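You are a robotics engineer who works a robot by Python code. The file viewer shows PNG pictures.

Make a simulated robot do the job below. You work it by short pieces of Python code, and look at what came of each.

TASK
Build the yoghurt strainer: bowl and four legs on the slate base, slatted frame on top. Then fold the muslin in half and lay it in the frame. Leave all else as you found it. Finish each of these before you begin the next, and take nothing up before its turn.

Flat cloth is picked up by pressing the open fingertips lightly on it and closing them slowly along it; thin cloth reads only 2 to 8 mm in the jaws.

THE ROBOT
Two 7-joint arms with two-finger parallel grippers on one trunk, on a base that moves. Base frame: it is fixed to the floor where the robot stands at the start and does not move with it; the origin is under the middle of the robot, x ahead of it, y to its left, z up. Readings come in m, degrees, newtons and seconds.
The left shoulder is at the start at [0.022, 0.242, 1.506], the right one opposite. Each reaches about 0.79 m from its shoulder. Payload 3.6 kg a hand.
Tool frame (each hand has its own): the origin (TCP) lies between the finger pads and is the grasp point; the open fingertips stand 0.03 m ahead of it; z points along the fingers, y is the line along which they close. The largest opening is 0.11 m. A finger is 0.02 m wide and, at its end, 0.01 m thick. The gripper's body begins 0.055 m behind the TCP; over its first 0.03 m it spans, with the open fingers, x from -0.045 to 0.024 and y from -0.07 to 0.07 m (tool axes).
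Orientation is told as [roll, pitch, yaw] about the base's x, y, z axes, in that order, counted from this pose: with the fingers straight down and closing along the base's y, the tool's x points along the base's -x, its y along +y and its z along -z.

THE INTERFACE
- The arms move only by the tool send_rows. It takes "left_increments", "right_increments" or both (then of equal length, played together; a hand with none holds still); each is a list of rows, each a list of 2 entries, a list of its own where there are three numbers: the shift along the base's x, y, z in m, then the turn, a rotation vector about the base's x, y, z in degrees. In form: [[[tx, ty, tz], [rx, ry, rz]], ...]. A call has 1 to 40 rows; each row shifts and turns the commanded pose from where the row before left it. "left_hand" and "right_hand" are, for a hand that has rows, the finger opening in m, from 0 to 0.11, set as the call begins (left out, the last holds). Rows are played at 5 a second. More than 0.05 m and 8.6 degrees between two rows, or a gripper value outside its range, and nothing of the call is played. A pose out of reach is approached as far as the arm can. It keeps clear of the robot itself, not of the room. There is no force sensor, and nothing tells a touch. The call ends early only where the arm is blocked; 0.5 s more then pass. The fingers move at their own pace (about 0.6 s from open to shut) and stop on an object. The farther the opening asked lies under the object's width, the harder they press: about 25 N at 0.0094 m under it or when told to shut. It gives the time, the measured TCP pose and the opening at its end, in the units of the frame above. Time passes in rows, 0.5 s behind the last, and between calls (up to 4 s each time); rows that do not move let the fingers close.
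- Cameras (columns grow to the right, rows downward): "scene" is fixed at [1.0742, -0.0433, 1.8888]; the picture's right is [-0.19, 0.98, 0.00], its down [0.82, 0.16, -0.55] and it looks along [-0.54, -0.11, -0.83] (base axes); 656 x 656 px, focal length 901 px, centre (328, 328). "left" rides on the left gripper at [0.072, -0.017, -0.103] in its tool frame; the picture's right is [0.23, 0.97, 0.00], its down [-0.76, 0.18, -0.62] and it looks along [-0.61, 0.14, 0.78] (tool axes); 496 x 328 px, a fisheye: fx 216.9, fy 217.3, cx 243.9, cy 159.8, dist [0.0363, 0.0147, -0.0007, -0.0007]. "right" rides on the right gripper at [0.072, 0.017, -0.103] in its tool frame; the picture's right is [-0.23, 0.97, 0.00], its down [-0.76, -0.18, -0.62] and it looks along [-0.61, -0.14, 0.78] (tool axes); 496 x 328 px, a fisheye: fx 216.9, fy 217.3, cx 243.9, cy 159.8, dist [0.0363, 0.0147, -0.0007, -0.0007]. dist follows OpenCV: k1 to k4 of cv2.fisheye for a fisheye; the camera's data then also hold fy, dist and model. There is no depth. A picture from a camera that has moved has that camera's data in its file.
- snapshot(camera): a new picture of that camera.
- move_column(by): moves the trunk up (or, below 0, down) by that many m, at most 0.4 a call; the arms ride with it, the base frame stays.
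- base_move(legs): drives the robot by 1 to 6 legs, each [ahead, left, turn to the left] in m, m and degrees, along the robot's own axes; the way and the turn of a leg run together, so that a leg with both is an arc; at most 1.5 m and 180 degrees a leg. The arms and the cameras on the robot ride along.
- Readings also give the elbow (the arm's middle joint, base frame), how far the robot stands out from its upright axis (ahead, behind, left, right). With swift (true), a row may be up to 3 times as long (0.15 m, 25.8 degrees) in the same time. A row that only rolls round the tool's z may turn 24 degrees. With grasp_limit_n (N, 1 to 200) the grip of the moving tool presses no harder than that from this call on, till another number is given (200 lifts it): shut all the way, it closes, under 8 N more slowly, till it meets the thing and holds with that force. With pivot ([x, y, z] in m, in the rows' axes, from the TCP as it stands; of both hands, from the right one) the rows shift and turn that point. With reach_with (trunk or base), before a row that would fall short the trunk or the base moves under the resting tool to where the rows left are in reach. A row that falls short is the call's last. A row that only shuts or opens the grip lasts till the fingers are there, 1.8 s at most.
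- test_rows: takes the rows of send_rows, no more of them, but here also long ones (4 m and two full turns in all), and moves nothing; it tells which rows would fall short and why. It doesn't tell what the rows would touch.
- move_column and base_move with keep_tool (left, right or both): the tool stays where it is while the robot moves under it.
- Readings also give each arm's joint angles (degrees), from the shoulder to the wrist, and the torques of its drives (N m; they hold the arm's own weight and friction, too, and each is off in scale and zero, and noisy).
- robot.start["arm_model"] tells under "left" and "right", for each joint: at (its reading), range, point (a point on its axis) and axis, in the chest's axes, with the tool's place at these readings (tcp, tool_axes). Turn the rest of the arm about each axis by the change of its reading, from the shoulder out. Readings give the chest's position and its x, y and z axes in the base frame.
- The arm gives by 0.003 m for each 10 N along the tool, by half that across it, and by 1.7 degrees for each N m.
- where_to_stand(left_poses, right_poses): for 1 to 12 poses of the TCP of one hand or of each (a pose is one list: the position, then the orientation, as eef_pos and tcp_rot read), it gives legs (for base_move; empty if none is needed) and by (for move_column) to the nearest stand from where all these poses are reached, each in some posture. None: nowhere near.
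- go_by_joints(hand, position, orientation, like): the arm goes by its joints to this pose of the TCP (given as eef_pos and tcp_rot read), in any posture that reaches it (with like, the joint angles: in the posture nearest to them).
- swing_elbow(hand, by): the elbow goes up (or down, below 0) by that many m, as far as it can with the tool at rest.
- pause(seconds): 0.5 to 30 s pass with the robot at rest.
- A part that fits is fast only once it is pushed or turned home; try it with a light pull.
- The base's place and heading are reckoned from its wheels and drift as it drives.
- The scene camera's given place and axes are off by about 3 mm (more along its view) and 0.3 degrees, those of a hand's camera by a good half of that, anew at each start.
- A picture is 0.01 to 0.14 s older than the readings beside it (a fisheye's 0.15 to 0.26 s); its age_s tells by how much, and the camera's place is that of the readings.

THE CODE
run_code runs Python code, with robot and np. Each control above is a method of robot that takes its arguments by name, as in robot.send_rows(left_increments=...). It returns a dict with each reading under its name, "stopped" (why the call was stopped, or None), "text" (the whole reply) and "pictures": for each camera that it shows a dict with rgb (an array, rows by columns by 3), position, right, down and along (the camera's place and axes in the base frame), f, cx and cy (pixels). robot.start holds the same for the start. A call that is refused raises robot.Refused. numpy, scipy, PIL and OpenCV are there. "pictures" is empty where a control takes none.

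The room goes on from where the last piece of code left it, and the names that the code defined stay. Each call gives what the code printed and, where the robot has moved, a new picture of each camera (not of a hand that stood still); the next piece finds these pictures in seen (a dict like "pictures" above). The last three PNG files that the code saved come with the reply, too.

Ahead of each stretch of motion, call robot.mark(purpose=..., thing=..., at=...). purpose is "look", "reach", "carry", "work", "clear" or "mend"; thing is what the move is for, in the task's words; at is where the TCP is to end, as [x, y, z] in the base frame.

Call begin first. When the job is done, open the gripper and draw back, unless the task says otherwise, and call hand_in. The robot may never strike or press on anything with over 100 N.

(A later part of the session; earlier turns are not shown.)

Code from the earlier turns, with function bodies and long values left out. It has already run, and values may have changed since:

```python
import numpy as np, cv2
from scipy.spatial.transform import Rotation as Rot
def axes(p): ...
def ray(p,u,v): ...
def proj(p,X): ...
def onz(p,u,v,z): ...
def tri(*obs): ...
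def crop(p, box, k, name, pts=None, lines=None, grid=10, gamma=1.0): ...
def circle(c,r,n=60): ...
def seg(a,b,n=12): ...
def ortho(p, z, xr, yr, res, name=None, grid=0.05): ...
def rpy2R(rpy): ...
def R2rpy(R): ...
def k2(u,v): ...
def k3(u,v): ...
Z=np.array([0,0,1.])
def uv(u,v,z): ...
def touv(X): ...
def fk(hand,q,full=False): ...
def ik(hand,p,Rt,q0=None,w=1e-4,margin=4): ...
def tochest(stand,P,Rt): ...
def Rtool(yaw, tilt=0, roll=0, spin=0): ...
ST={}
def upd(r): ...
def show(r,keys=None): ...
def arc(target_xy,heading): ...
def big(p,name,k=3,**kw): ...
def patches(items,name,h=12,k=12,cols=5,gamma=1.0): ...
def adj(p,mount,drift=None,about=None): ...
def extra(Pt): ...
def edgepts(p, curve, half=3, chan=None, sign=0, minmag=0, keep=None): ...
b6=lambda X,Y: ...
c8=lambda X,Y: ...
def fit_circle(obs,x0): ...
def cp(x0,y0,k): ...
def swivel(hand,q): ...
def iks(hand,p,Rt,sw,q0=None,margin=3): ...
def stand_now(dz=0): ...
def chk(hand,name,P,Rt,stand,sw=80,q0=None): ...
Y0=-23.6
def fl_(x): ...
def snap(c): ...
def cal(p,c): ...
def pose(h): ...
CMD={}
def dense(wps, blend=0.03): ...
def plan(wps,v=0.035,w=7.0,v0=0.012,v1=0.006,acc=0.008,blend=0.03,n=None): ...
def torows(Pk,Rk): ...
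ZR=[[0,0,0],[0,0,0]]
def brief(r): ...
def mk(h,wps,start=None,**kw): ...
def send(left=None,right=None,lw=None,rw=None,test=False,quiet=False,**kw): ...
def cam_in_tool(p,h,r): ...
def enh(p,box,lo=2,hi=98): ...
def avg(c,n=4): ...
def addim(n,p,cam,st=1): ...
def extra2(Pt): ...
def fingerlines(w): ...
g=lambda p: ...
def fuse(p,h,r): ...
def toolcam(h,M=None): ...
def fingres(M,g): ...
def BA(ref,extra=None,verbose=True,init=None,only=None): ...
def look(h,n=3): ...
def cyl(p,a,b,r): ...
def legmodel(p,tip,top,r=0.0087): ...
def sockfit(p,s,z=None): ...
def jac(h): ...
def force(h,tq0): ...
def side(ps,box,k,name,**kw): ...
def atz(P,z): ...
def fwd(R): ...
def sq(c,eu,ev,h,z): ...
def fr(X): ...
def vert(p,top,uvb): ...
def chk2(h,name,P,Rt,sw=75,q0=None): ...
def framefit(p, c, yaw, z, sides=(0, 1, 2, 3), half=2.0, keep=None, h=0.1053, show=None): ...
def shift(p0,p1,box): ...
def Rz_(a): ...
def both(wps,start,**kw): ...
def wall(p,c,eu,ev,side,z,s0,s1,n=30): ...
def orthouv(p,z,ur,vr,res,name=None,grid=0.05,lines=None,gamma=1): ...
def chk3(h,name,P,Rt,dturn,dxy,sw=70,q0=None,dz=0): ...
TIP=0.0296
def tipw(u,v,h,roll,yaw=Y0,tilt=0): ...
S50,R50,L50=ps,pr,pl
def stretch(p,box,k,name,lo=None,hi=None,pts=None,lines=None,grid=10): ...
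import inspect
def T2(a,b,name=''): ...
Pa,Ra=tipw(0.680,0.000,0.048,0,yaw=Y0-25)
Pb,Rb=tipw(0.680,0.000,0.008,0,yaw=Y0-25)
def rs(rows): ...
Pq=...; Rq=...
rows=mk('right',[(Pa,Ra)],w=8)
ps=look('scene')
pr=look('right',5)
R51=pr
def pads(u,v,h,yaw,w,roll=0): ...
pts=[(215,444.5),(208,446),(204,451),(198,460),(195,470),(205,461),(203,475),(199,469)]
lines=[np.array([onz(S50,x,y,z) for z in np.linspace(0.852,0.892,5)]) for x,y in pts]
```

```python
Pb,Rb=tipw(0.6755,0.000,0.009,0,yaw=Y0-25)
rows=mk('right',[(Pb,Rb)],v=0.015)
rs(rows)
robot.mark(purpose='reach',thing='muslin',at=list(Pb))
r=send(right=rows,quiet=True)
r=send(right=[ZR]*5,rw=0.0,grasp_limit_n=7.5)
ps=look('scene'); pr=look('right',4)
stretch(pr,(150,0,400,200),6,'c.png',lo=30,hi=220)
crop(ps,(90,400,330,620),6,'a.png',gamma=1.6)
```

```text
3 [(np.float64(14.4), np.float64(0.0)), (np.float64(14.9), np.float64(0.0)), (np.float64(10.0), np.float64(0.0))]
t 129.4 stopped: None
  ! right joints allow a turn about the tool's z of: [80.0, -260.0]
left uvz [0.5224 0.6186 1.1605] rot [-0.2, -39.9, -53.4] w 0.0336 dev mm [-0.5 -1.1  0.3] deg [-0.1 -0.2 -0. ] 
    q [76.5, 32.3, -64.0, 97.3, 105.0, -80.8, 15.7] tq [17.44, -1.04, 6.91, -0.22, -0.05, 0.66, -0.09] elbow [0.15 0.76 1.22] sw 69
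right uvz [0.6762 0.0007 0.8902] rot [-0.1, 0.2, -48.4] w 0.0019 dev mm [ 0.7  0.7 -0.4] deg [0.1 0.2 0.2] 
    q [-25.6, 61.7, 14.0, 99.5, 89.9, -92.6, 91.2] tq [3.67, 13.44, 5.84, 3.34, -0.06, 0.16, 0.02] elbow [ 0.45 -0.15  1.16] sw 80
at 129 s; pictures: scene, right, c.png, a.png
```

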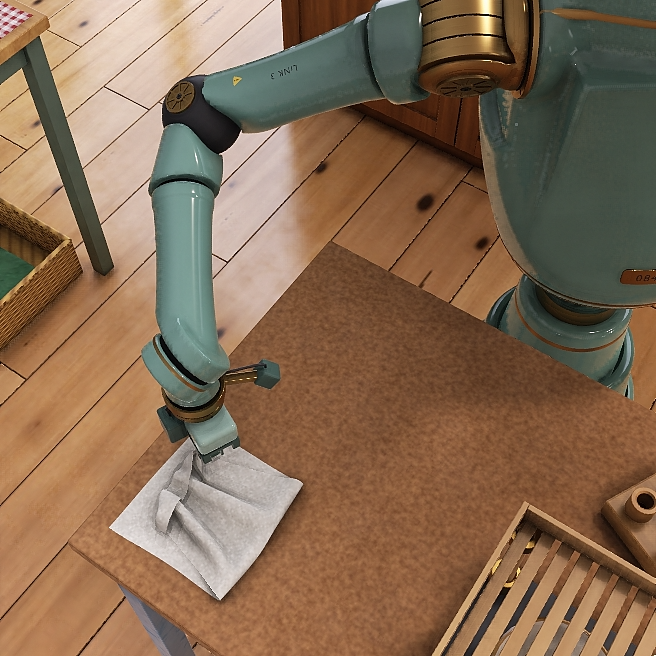

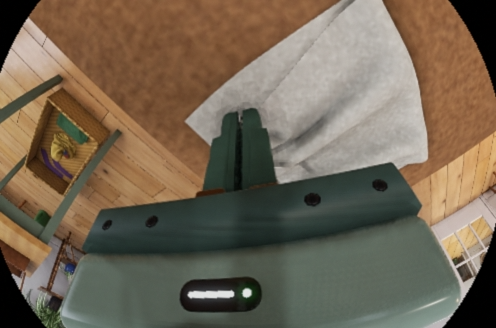

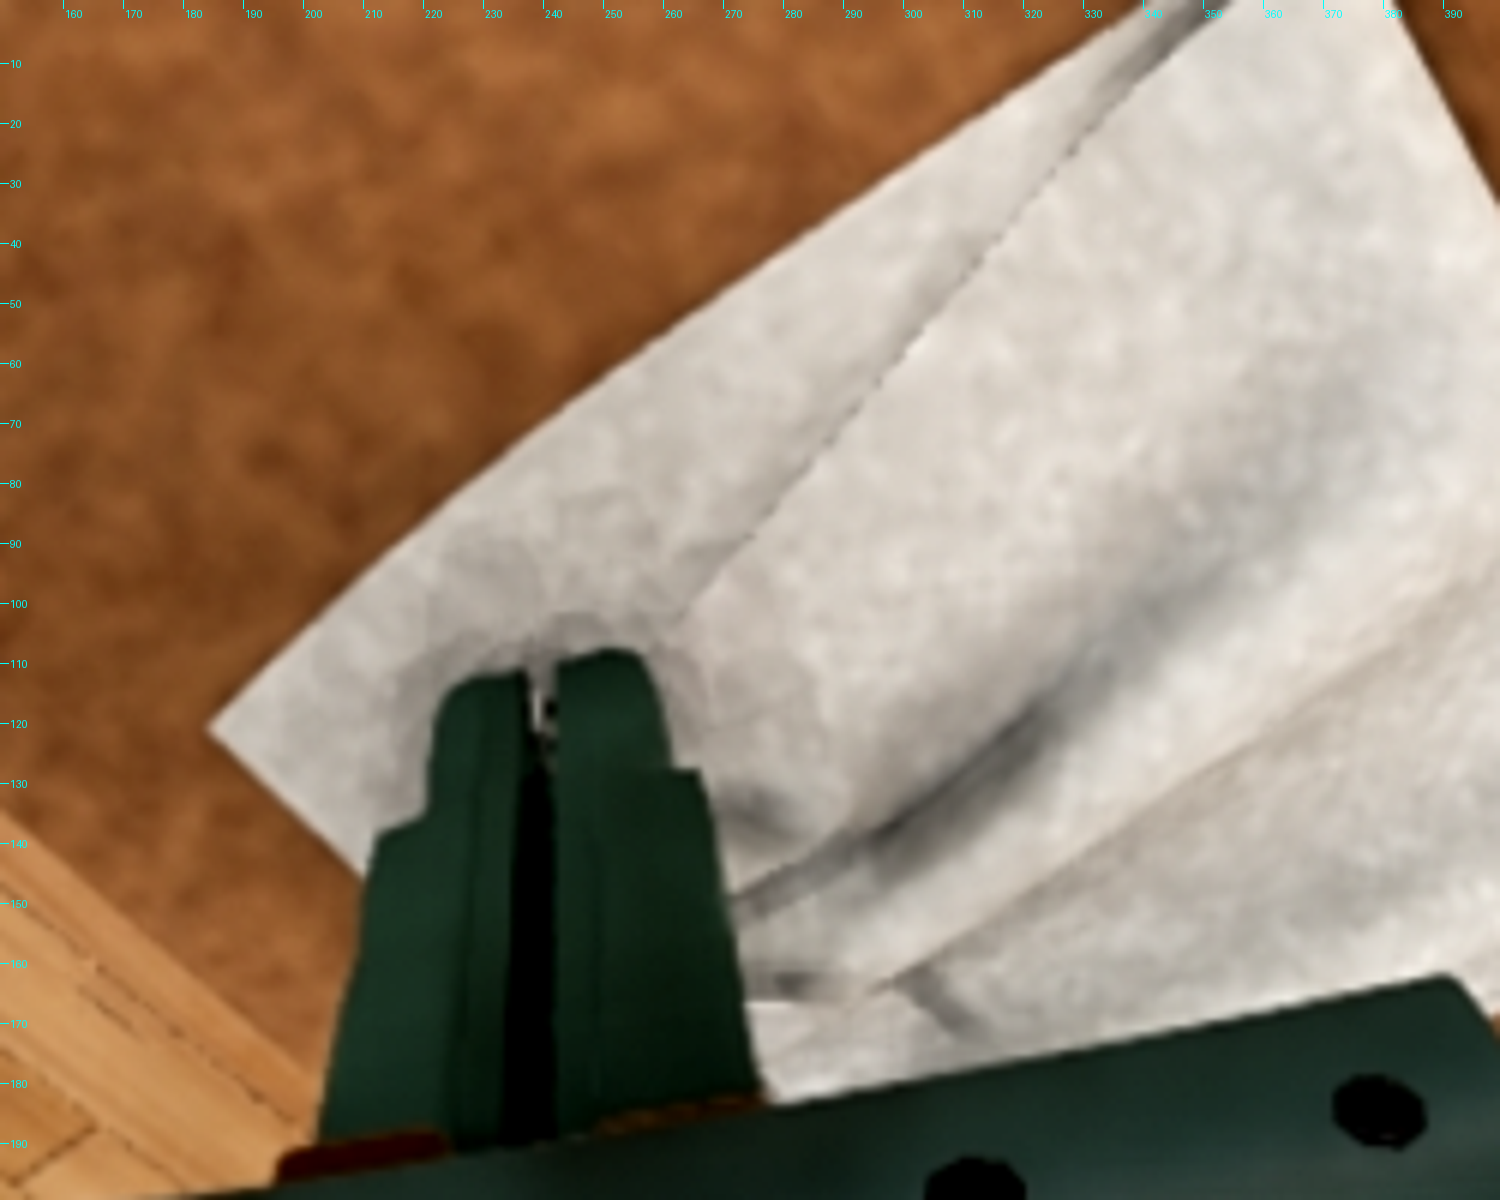

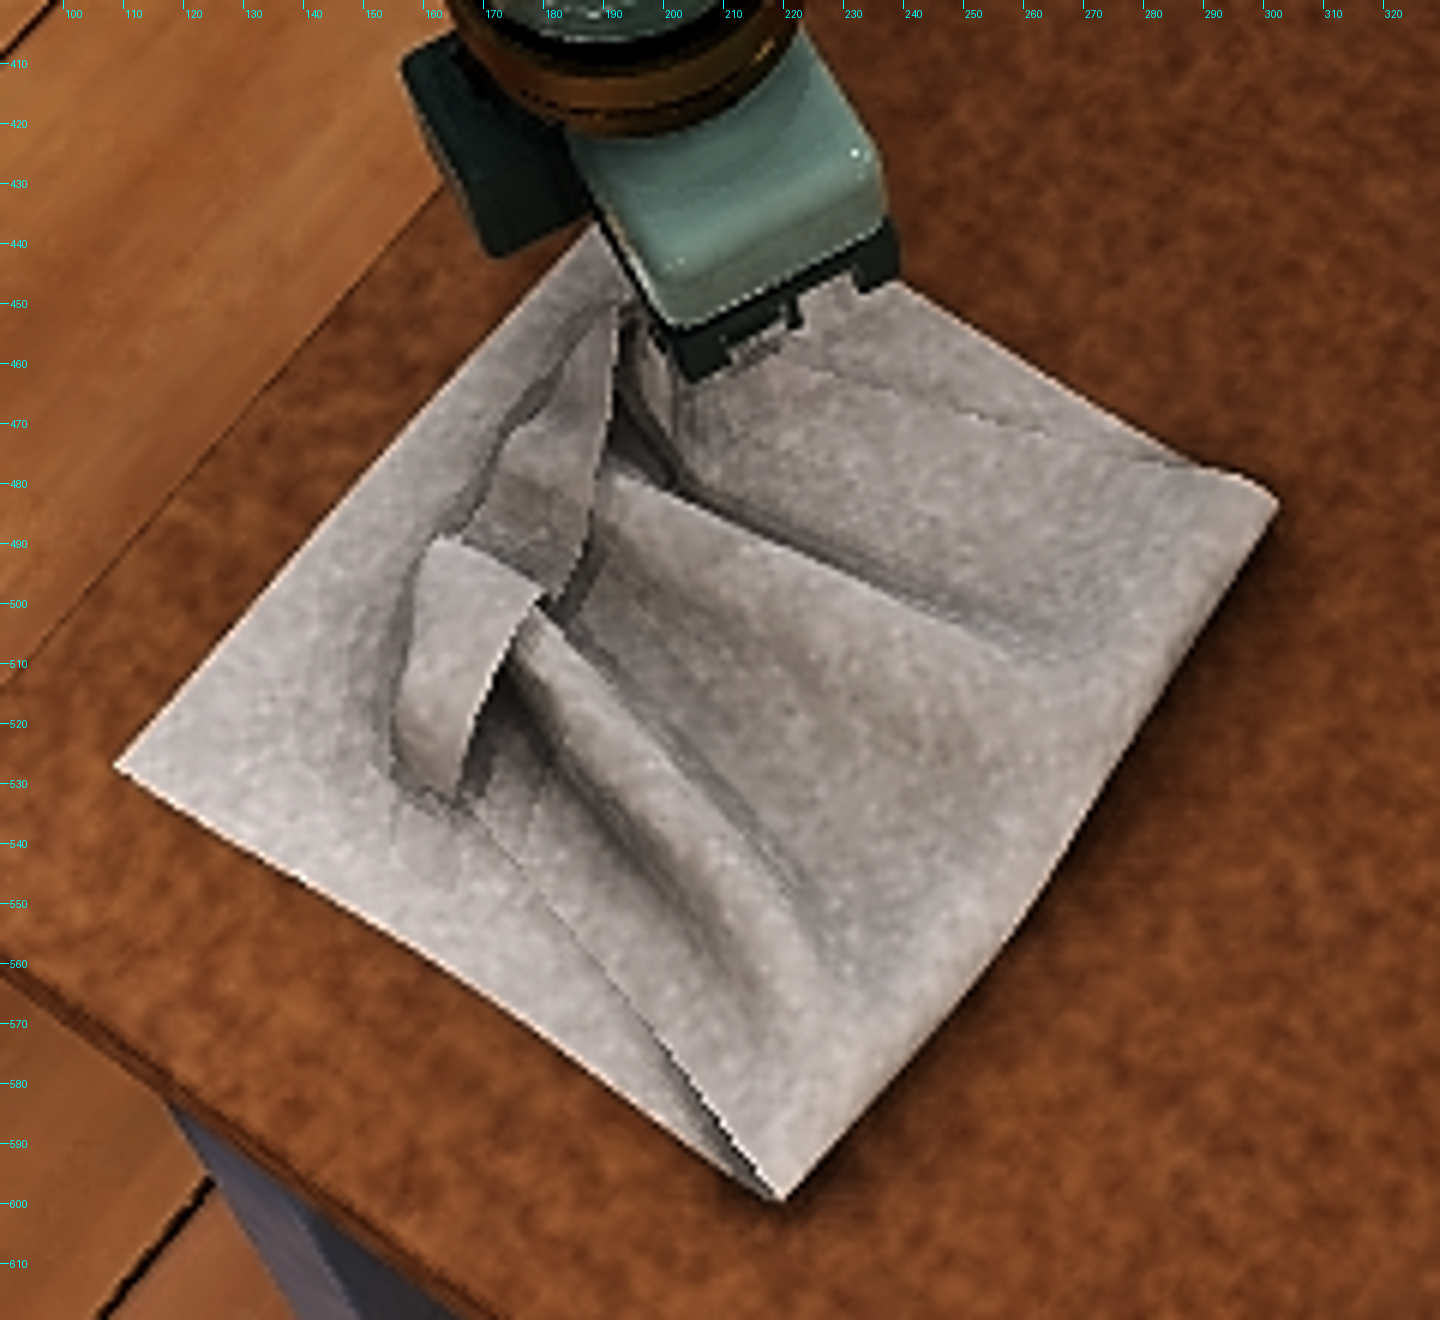

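```python
wp=[]
for s in (0.25,0.5,0.75,1.0):
    wp.append(tipw(0.6755+(0.658-0.6755)*s,-0.030*s,0.009+0.002*s+0.012*np.sin(np.pi*s),45*s,yaw=Y0-25*(1-s)))
rows=mk('right',wp,w=6)
rs(rows)
robot.mark(purpose='work',thing='muslin',at=list(wp[-1][0]))
r=send(right=rows,grasp_limit_n=15)
ps=look('scene'); pr=look('right',4)
stretch(pr,(110,0,360,200),6,'c.png',lo=30,hi=220)
orthouv(ps,0.852,(0.62,0.86),(-0.09,0.17),0.00022,'b.png',grid=0.02,gamma=1.6)
```

```text
12 [(np.float64(3.2), np.float64(2.5)), (np.float64(4.7), np.float64(3.6)), (np.float64(6.0), np.float64(4.8)), (np.float64(6.4), np.float64(5.5)), (np.float64(6.1), np.float64(5.5)), (np.float64(5.9), np.float64(5.5)), (np.float64(6.1), np.float64(5.5)), (np.float64(6.4), np.float64(5.5)), (np.float64(6.2), np.float64(5.0)), (np.float64(5.1), np.float64(3.8)), (np.float64(3.5), np.float64(2.7)), (np.float64(2.0), np.float64(1.5))]
t 132.3 stopped: None
  ! right joints allow a turn about the tool's z of: [180.0, -220.0]
left uvz [0.5223 0.6186 1.1606] rot [-0.2, -39.9, -53.4] w 0.0336 dev mm [-0.6 -1.1  0.4] deg [-0.1 -0.2 -0. ] 
    q [76.5, 32.3, -64.0, 97.3, 105.0, -80.8, 15.7] tq [17.32, -1.24, 6.89, -0.24, -0.06, 0.66, -0.11] elbow [0.15 0.76 1.22] sw 69
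right uvz [ 0.6586 -0.0505  0.8844] rot [44.7, 0.0, -23.6] w 0.0019 dev mm [0.6 0.4 0.5] deg [-0.3  0.1  0. ] 
    q [-26.9, 45.1, 37.1, 70.9, 130.6, -99.8, 18.3] tq [0.62, 14.95, 4.81, 4.38, 0.47, 0.32, 0.02] elbow [ 0.38 -0.14  1.1 ] sw 65
at 132 s; pictures: scene, right, c.png, b.png
```

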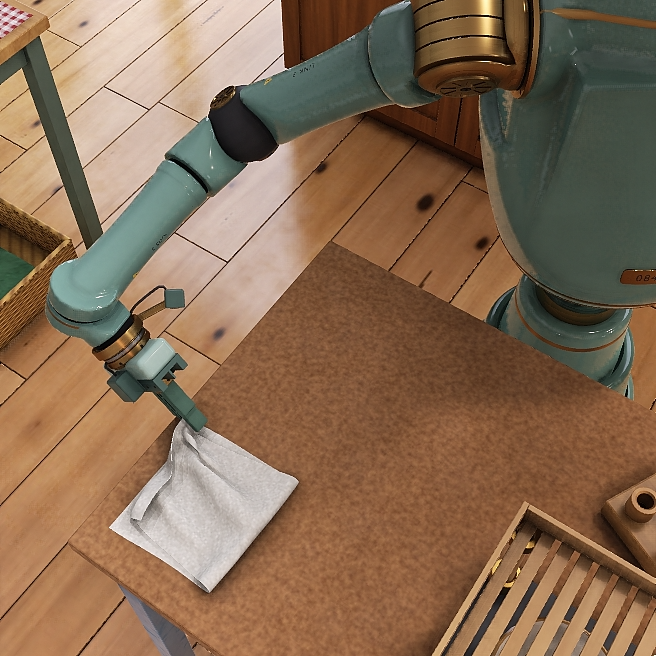

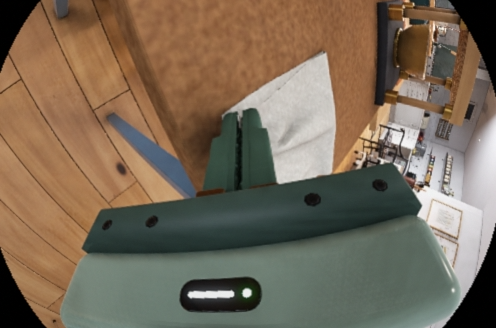

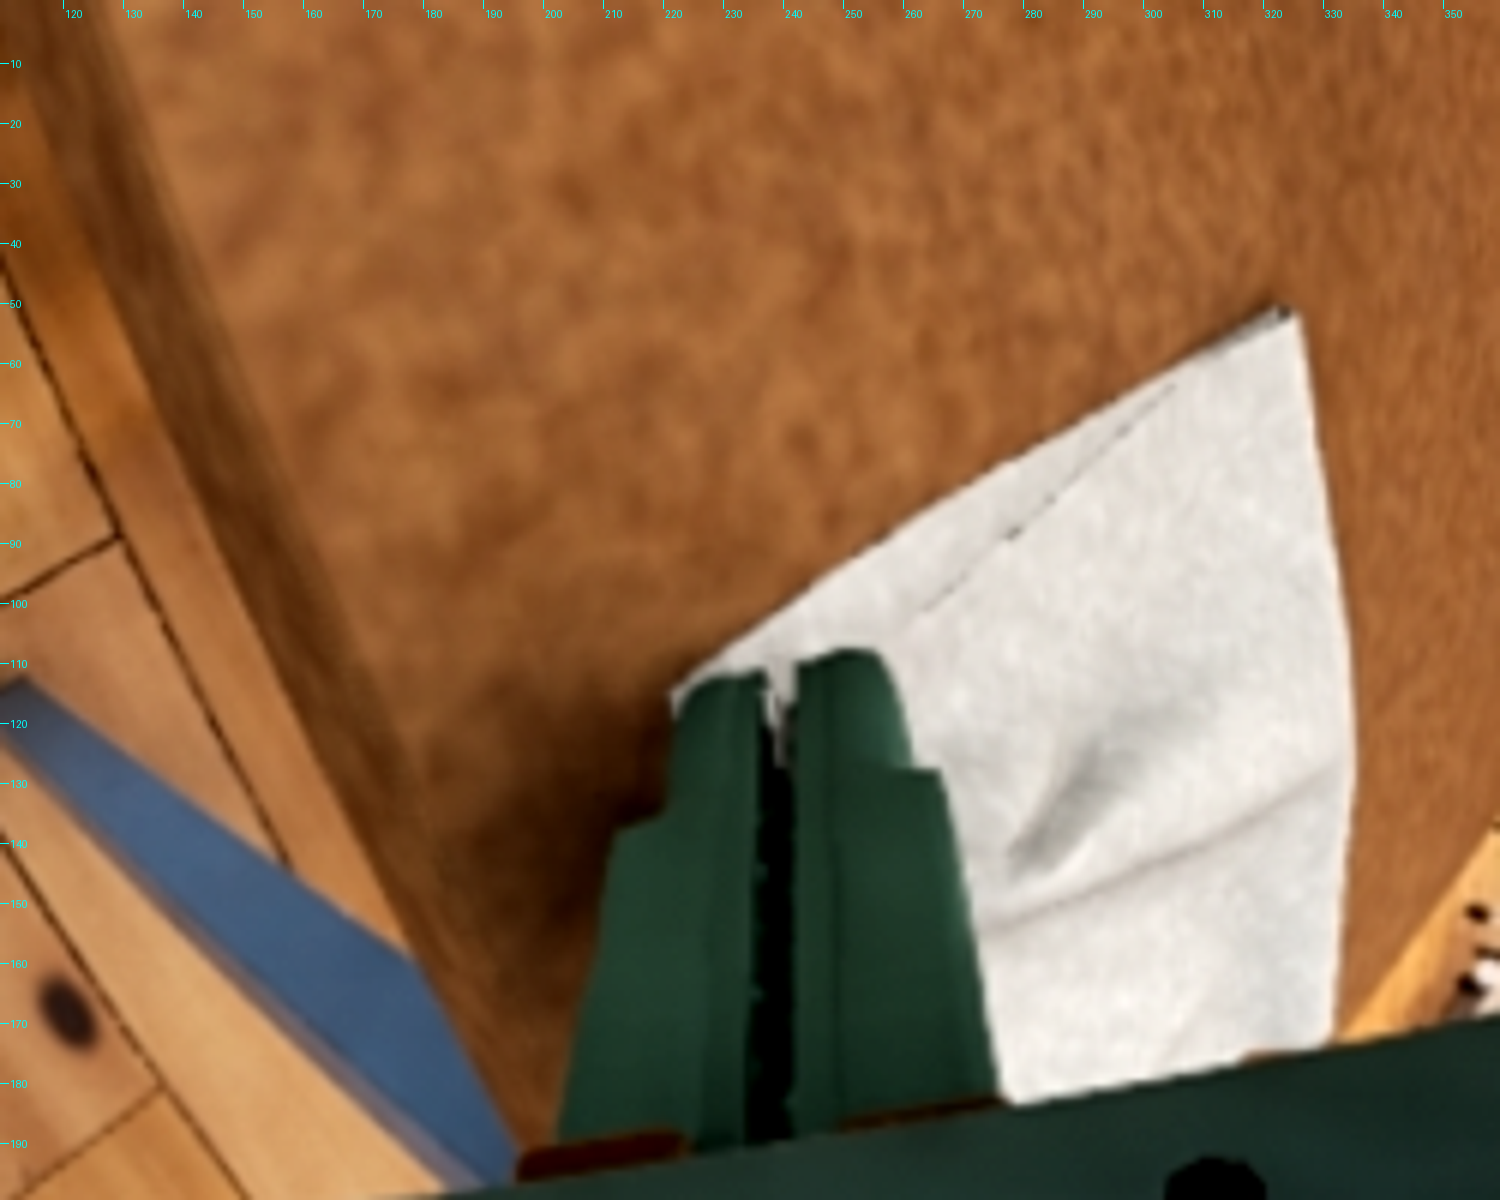

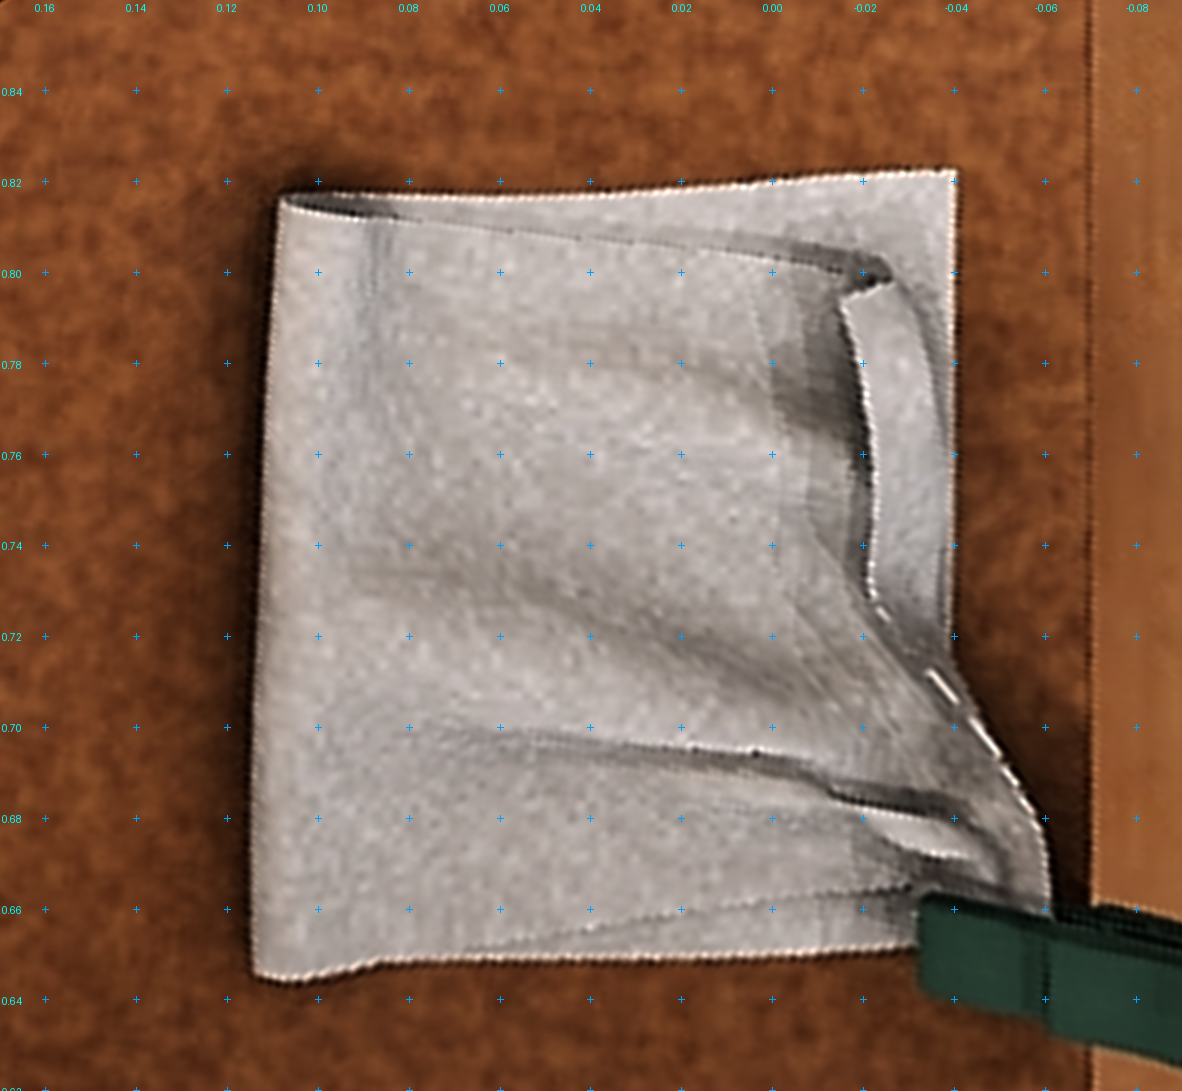

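```python
wp=[tipw(0.657,-0.034,0.022,49),tipw(0.656,-0.034,0.031,55),tipw(0.656,-0.028,0.024,60),tipw(0.657,-0.021,0.014,62)]
rows=mk('right',[(a,b,0.006) for a,b in wp],v=0.008,w=4,v0=0.004,v1=0.003)
rs(rows)
send(right=rows,test=True)
robot.mark(purpose='work',thing='muslin',at=list(wp[-1][0]))
r=send(right=rows)
ps=look('scene'); pr=look('right',4)
stretch(pr,(110,0,360,200),6,'c.png',lo=30,hi=220)
orthouv(ps,0.852,(0.62,0.86),(-0.09,0.17),0.00022,'b.png',grid=0.02,gamma=1.6)
```

```text
7 [(np.float64(5.9), np.float64(2.1)), (np.float64(6.2), np.float64(3.0)), (np.float64(3.7), np.float64(3.4)), (np.float64(2.0), np.float64(3.4)), (np.float64(6.9), np.float64(3.1)), (np.float64(6.9), np.float64(1.1)), (np.float64(5.3), np.float64(0.8))]
every row is in reach
t 134.1 stopped: None
  ! right joints allow a turn about the tool's z of: [170.0, -210.0]
left uvz [0.5225 0.6185 1.1606] rot [-0.2, -39.9, -53.4] w 0.0336 dev mm [-0.5 -1.2  0.4] deg [-0.1 -0.2 -0. ] 
    q [76.5, 32.3, -64.0, 97.3, 105.0, -80.8, 15.7] tq [17.34, -1.2, 6.75, -0.31, -0.04, 0.66, -0.12] elbow [0.15 0.76 1.22] sw 69
right uvz [ 0.6561 -0.047   0.8814] rot [61.6, -0.2, -23.9] w 0.0019 dev mm [-0.9  0.2  1.5] deg [-0.4 -0.  -0.3] 
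    q [-17.7, 44.7, 33.7, 52.7, 148.6, -113.3, 11.6] tq [0.28, 16.05, 4.23, 4.53, 0.44, 0.47, 0.07] elbow [ 0.41 -0.12  1.09] sw 61
at 134 s; pictures: scene, right, c.png, b.png
```

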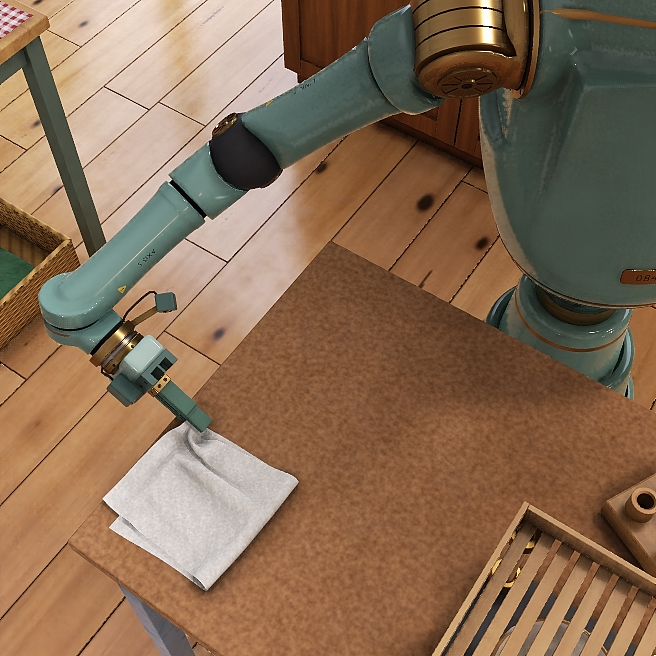

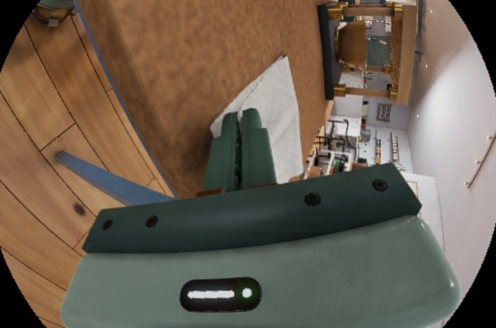

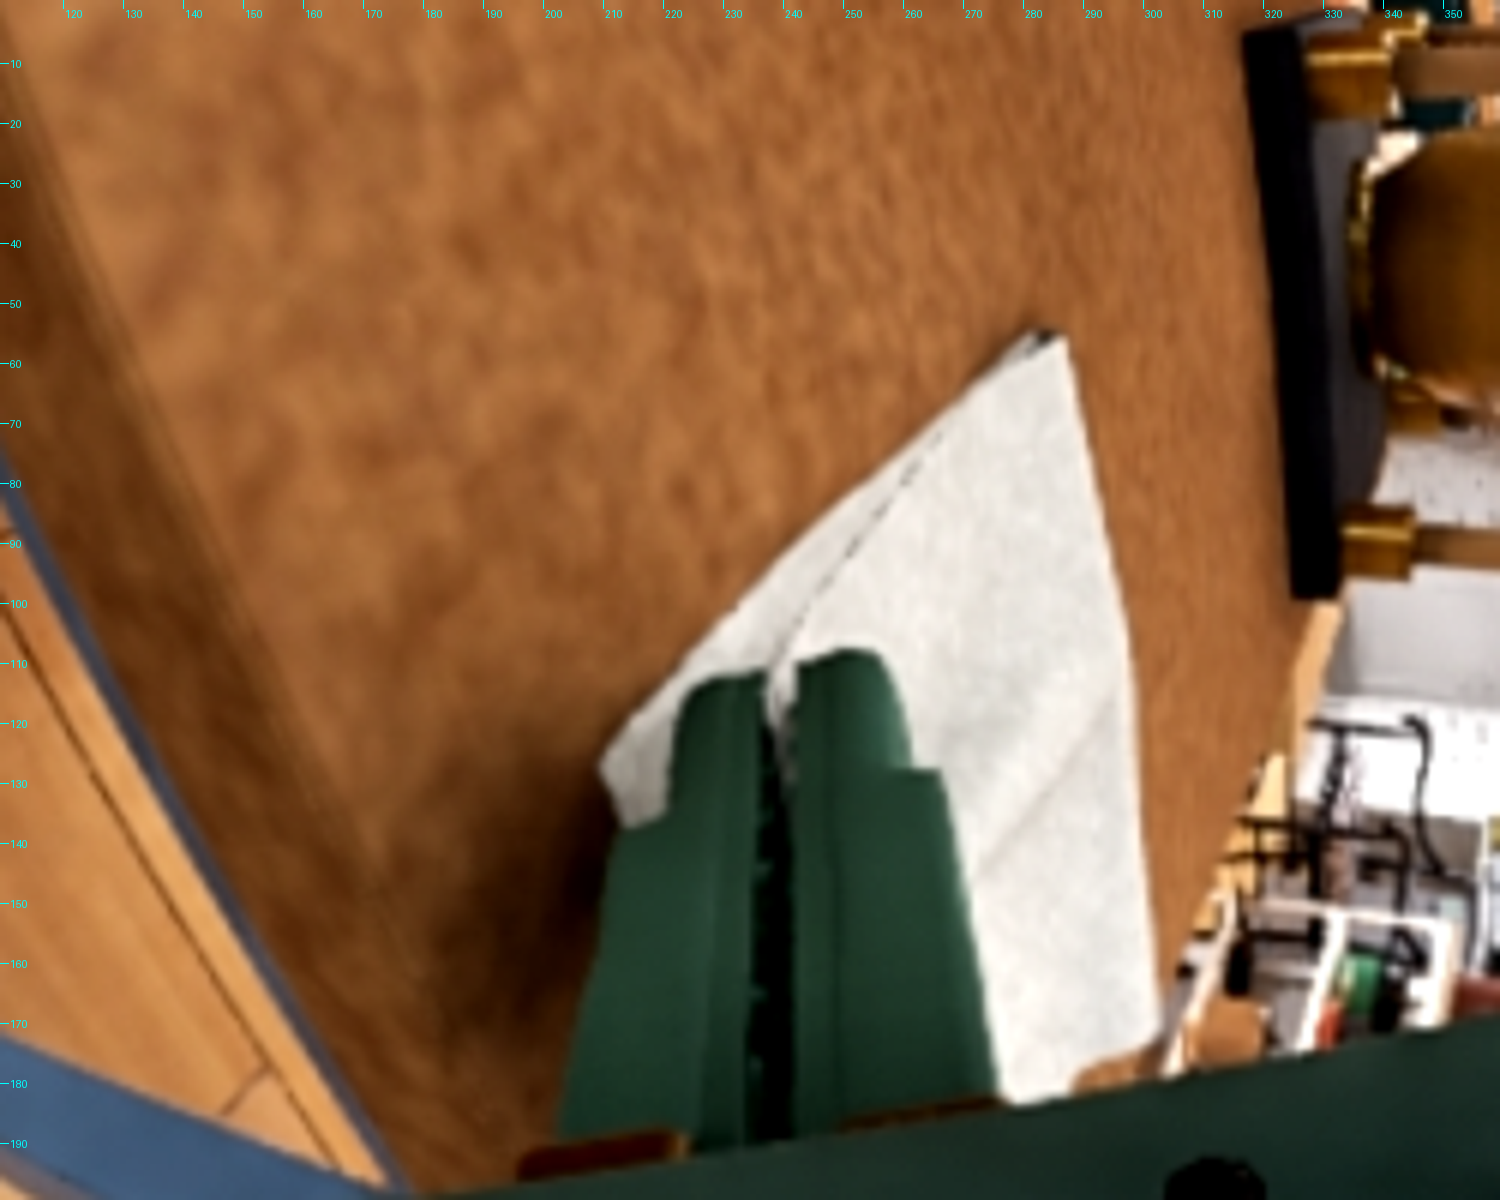

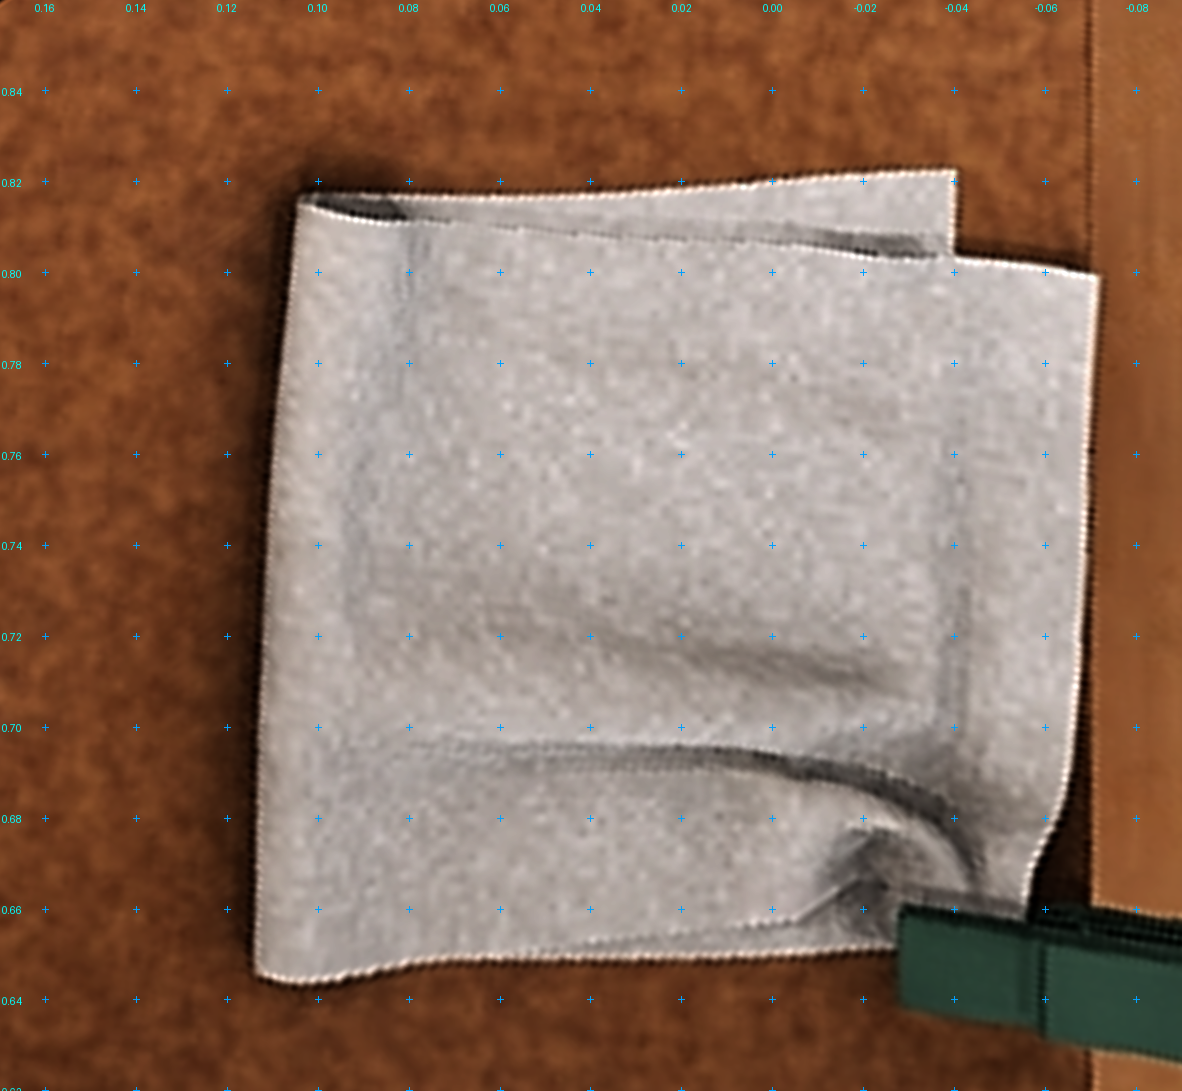

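```python
Pq,Rq=CMD['right']
P1=Pq-Rq[:,2]*0.035+Z*0.002
P2,R2=tipw(0.675,-0.05,0.07,45)
rows=mk('right',[(P1,Rq,0.012),(P2,R2)],v=0.02,w=6,v0=0.008)
rs(rows)
robot.mark(purpose='clear',thing='muslin',at=list(P2))
r=send(right=[ZR]*2+rows,rw=0.011)
ps=look('scene'); pr=look('right',4)
big(pr,'c.png')
orthouv(ps,0.852,(0.62,0.86),(-0.09,0.17),0.00022,'b.png',grid=0.02,gamma=1.6)
```

```text
6 [(np.float64(11.1), np.float64(0.0)), (np.float64(17.6), np.float64(0.0)), (np.float64(14.6), np.float64(3.7)), (np.float64(16.1), np.float64(5.7)), (np.float64(13.9), np.float64(4.9)), (np.float64(7.9), np.float64(2.8))]
t 136.2 stopped: None
  ! right joints allow a turn about the tool's z of: [170.0, -230.0]
left uvz [0.5224 0.6184 1.1606] rot [-0.2, -39.9, -53.4] w 0.0336 dev mm [-0.5 -1.3  0.4] deg [-0.1 -0.2 -0. ] 
    q [76.4, 32.3, -64.0, 97.3, 105.0, -80.7, 15.7] tq [17.52, -0.72, 6.94, -0.09, -0.06, 0.64, -0.1] elbow [0.15 0.76 1.22] sw 69
right uvz [ 0.6751 -0.0695  0.9426] rot [44.9, -0.1, -23.8] w 0.0108 dev mm [ 0.1  1.4 -0.3] deg [-0.1 -0.1 -0.2] 
    q [-29.8, 48.9, 44.8, 73.2, 136.3, -107.5, 26.4] tq [0.48, 15.28, 5.03, 3.93, 0.47, 0.44, -0.01] elbow [ 0.39 -0.16  1.13] sw 63
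at 136 s; pictures: scene, right, c.png, b.png
```

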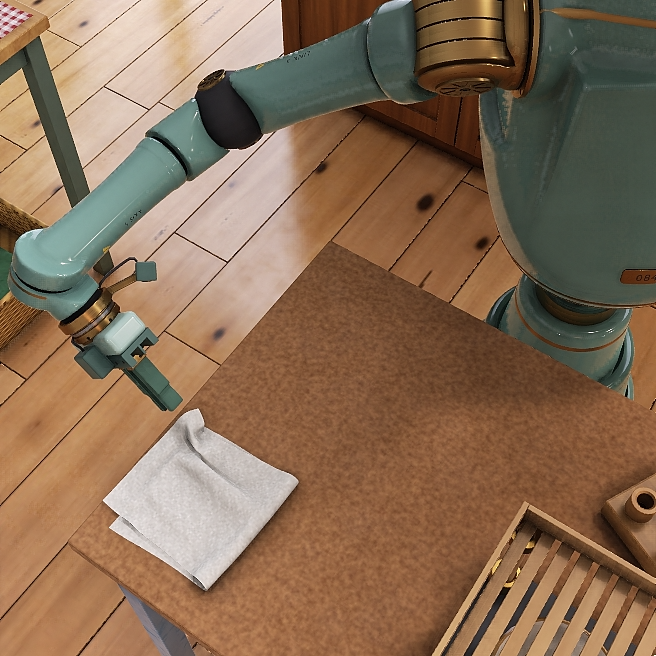

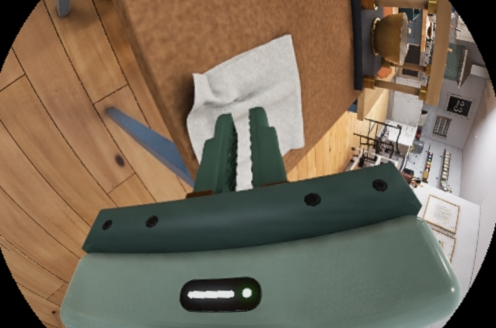

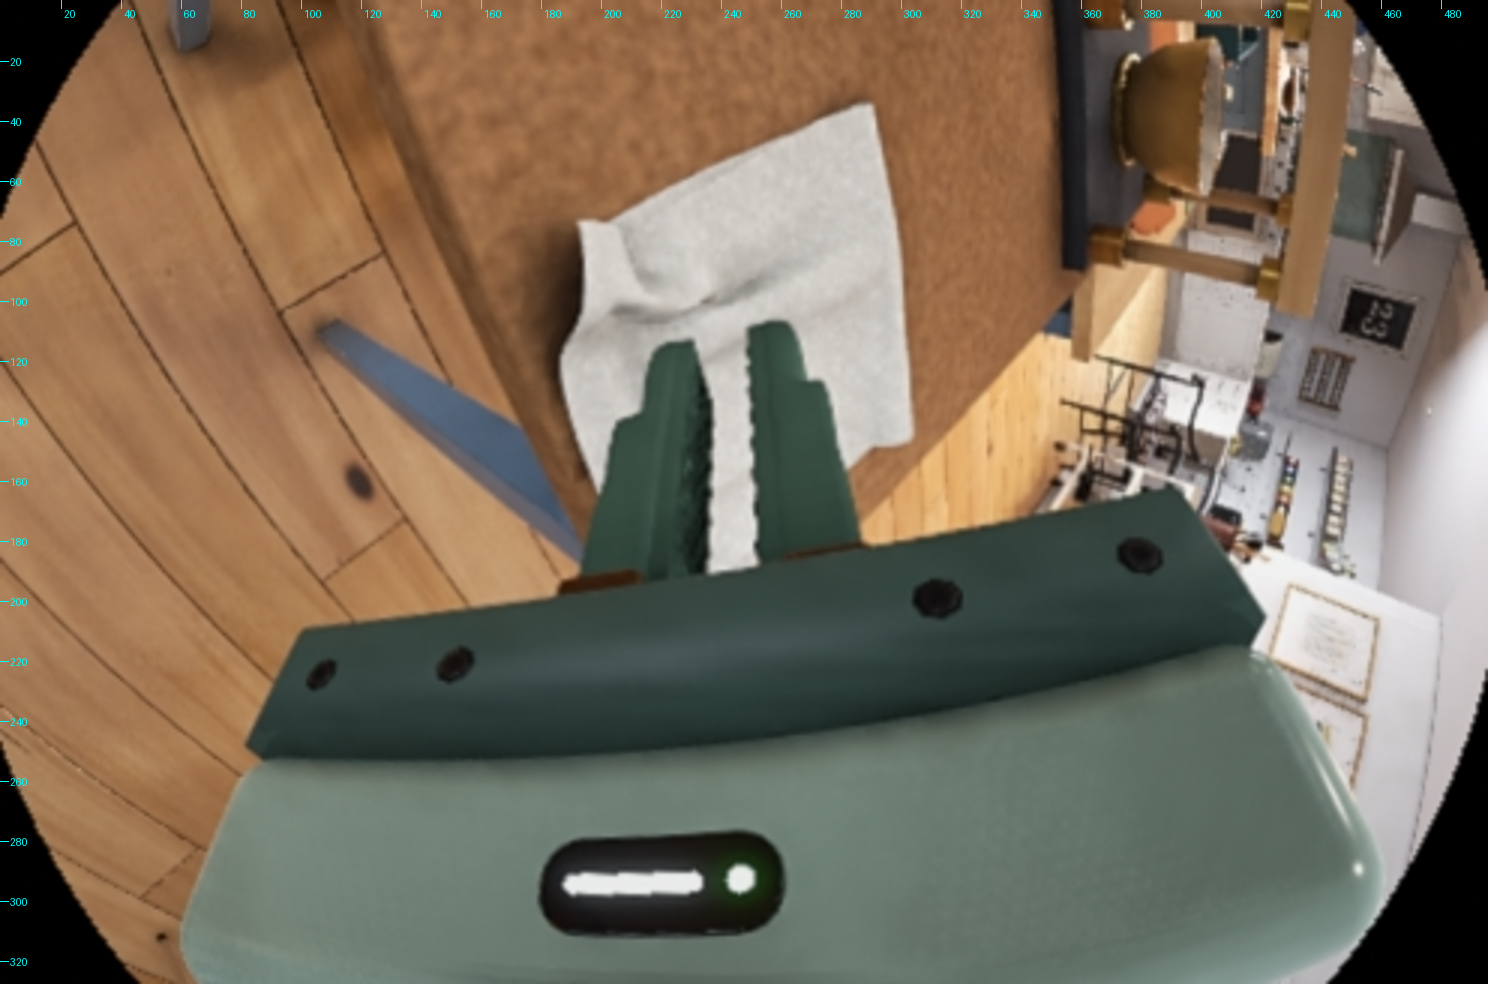

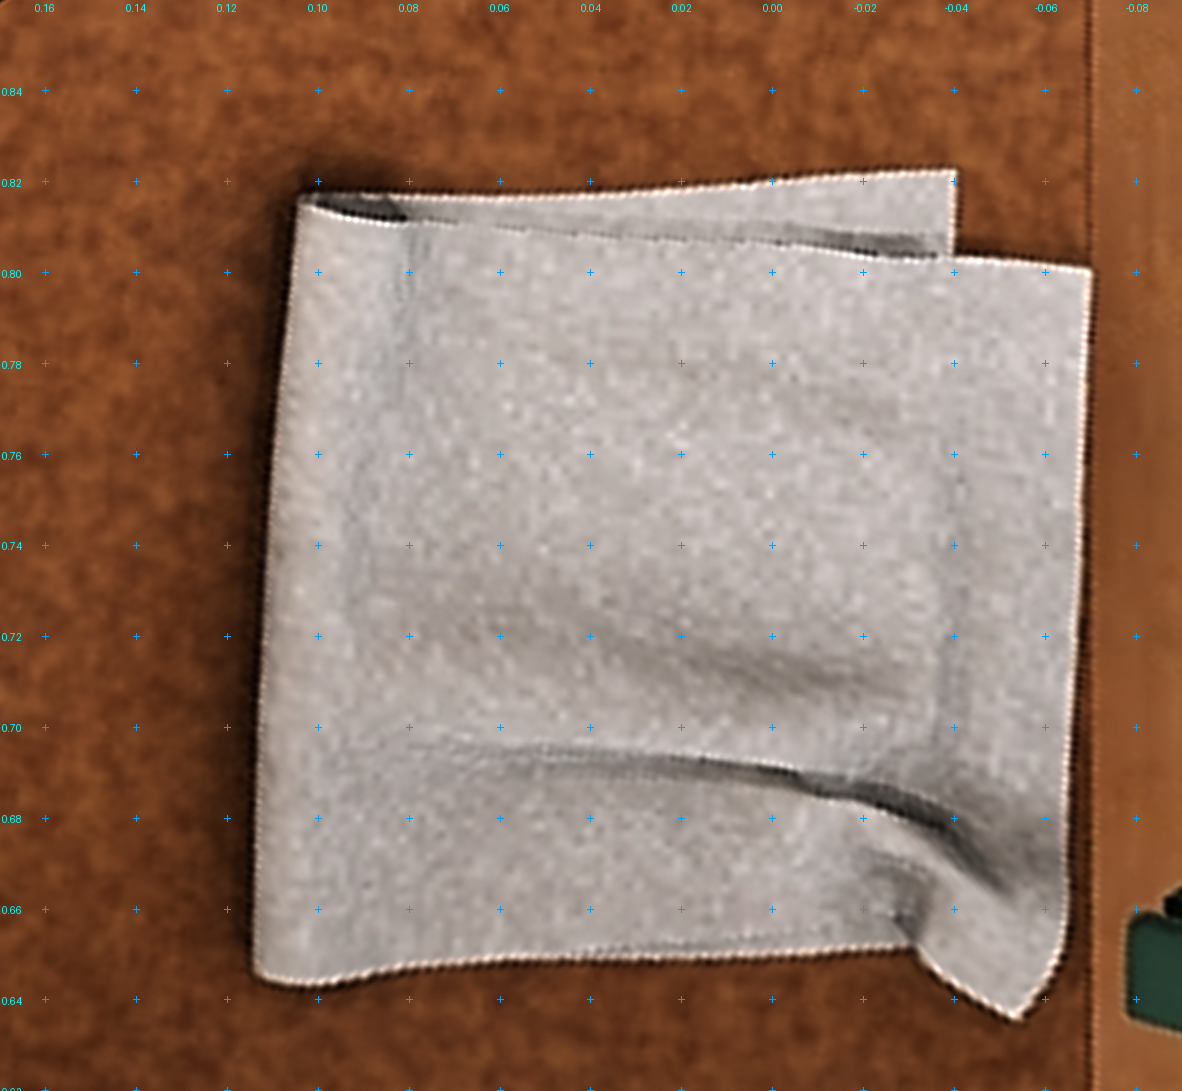

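```python
import time
S53=ps
Pa,Ra=tipw(0.752,0.005,0.007,0)
Pm,Rm=tipw(0.745,-0.002,0.05,4)
rows=mk('right',[(Pm,Rm,0.02),(Pa,Ra)],v=0.03,w=7.5,v1=0.004)
rs(rows)
robot.mark(purpose='reach',thing='muslin',at=list(tipw(0.752,0.005,0.001,0)[0]))
r=send(right=rows)
tq0=np.array(ST['right_joint torques']); z_meas=pose('right')[0][2]; z_cmd=CMD['right'][0][2]
print(z_meas,z_cmd)
dz=0.8822-z_meas
r=send(right=[[[0,0,dz*0.6],[0,0,0]],[[0,0,dz*0.4],[0,0,0]]])
print(force('right',tq0), pose('right')[0][2], CMD['right'][0][2])
pr=look('right',3); big(pr,'c.png')
```

```text
10 [(np.float64(8.4), np.float64(3.5)), (np.float64(12.3), np.float64(5.2)), (np.float64(15.7), np.float64(6.6)), (np.float64(16.1), np.float64(6.8)), (np.float64(16.1), np.float64(6.8)), (np.float64(15.1), np.float64(6.8)), (np.float64(13.1), np.float64(5.7)), (np.float64(19.7), np.float64(1.8)), (np.float64(13.4), np.float64(1.2)), (np.float64(6.9), np.float64(0.6))]
t 138.8 stopped: None
  ! right joints allow a turn about the tool's z of: [110.0, -230.0]
left uvz [0.5225 0.6185 1.1606] rot [-0.2, -39.9, -53.4] w 0.0336 dev mm [-0.5 -1.2  0.4] deg [-0.1 -0.2 -0. ] 
    q [76.5, 32.3, -64.0, 97.3, 105.0, -80.8, 15.7] tq [16.95, -1.0, 6.82, -0.26, -0.06, 0.65, -0.12] elbow [0.15 0.76 1.22] sw 69
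right uvz [0.7525 0.0037 0.8885] rot [-0.4, 0.1, -23.7] w 0.0108 dev mm [ 0.5 -1.3 -0.1] deg [-0.3  0.3 -0.1] 
    q [0.9, 62.2, -3.8, 79.9, 91.8, -94.8, 58.3] tq [5.69, 16.85, 6.1, 3.61, -0.09, 0.27, 0.01] elbow [ 0.5  -0.11  1.15] sw 74
0.8885 0.8886099999999996
t 139.6 stopped: None
  ! right joints allow a turn about the tool's z of: [110.0, -230.0]
left uvz [0.5225 0.6185 1.1605] rot [-0.2, -39.9, -53.4] w 0.0336 dev mm [-0.5 -1.2  0.3] deg [-0.1 -0.2 -0. ] 
    q [76.5, 32.3, -64.0, 97.3, 105.0, -80.8, 15.7] tq [17.43, -1.23, 6.81, -0.22, -0.07, 0.65, -0.1] elbow [0.15 0.76 1.22] sw 69
right uvz [0.7515 0.0054 0.883 ] rot [-0.4, 0.1, -23.7] w 0.0108 dev mm [-0.5  0.4  0.7] deg [-0.3  0.3 -0.1] 
    q [1.1, 61.6, -4.2, 79.3, 91.0, -94.2, 57.8] tq [6.4, 16.14, 5.47, 3.23, -0.03, 0.02, -0.03] elbow [ 0.5  -0.11  1.14] sw 74
[-0.8  0.  -0.2] 0.883 0.8823099999999996
at 140 s; pictures: scene, right, c.png
```

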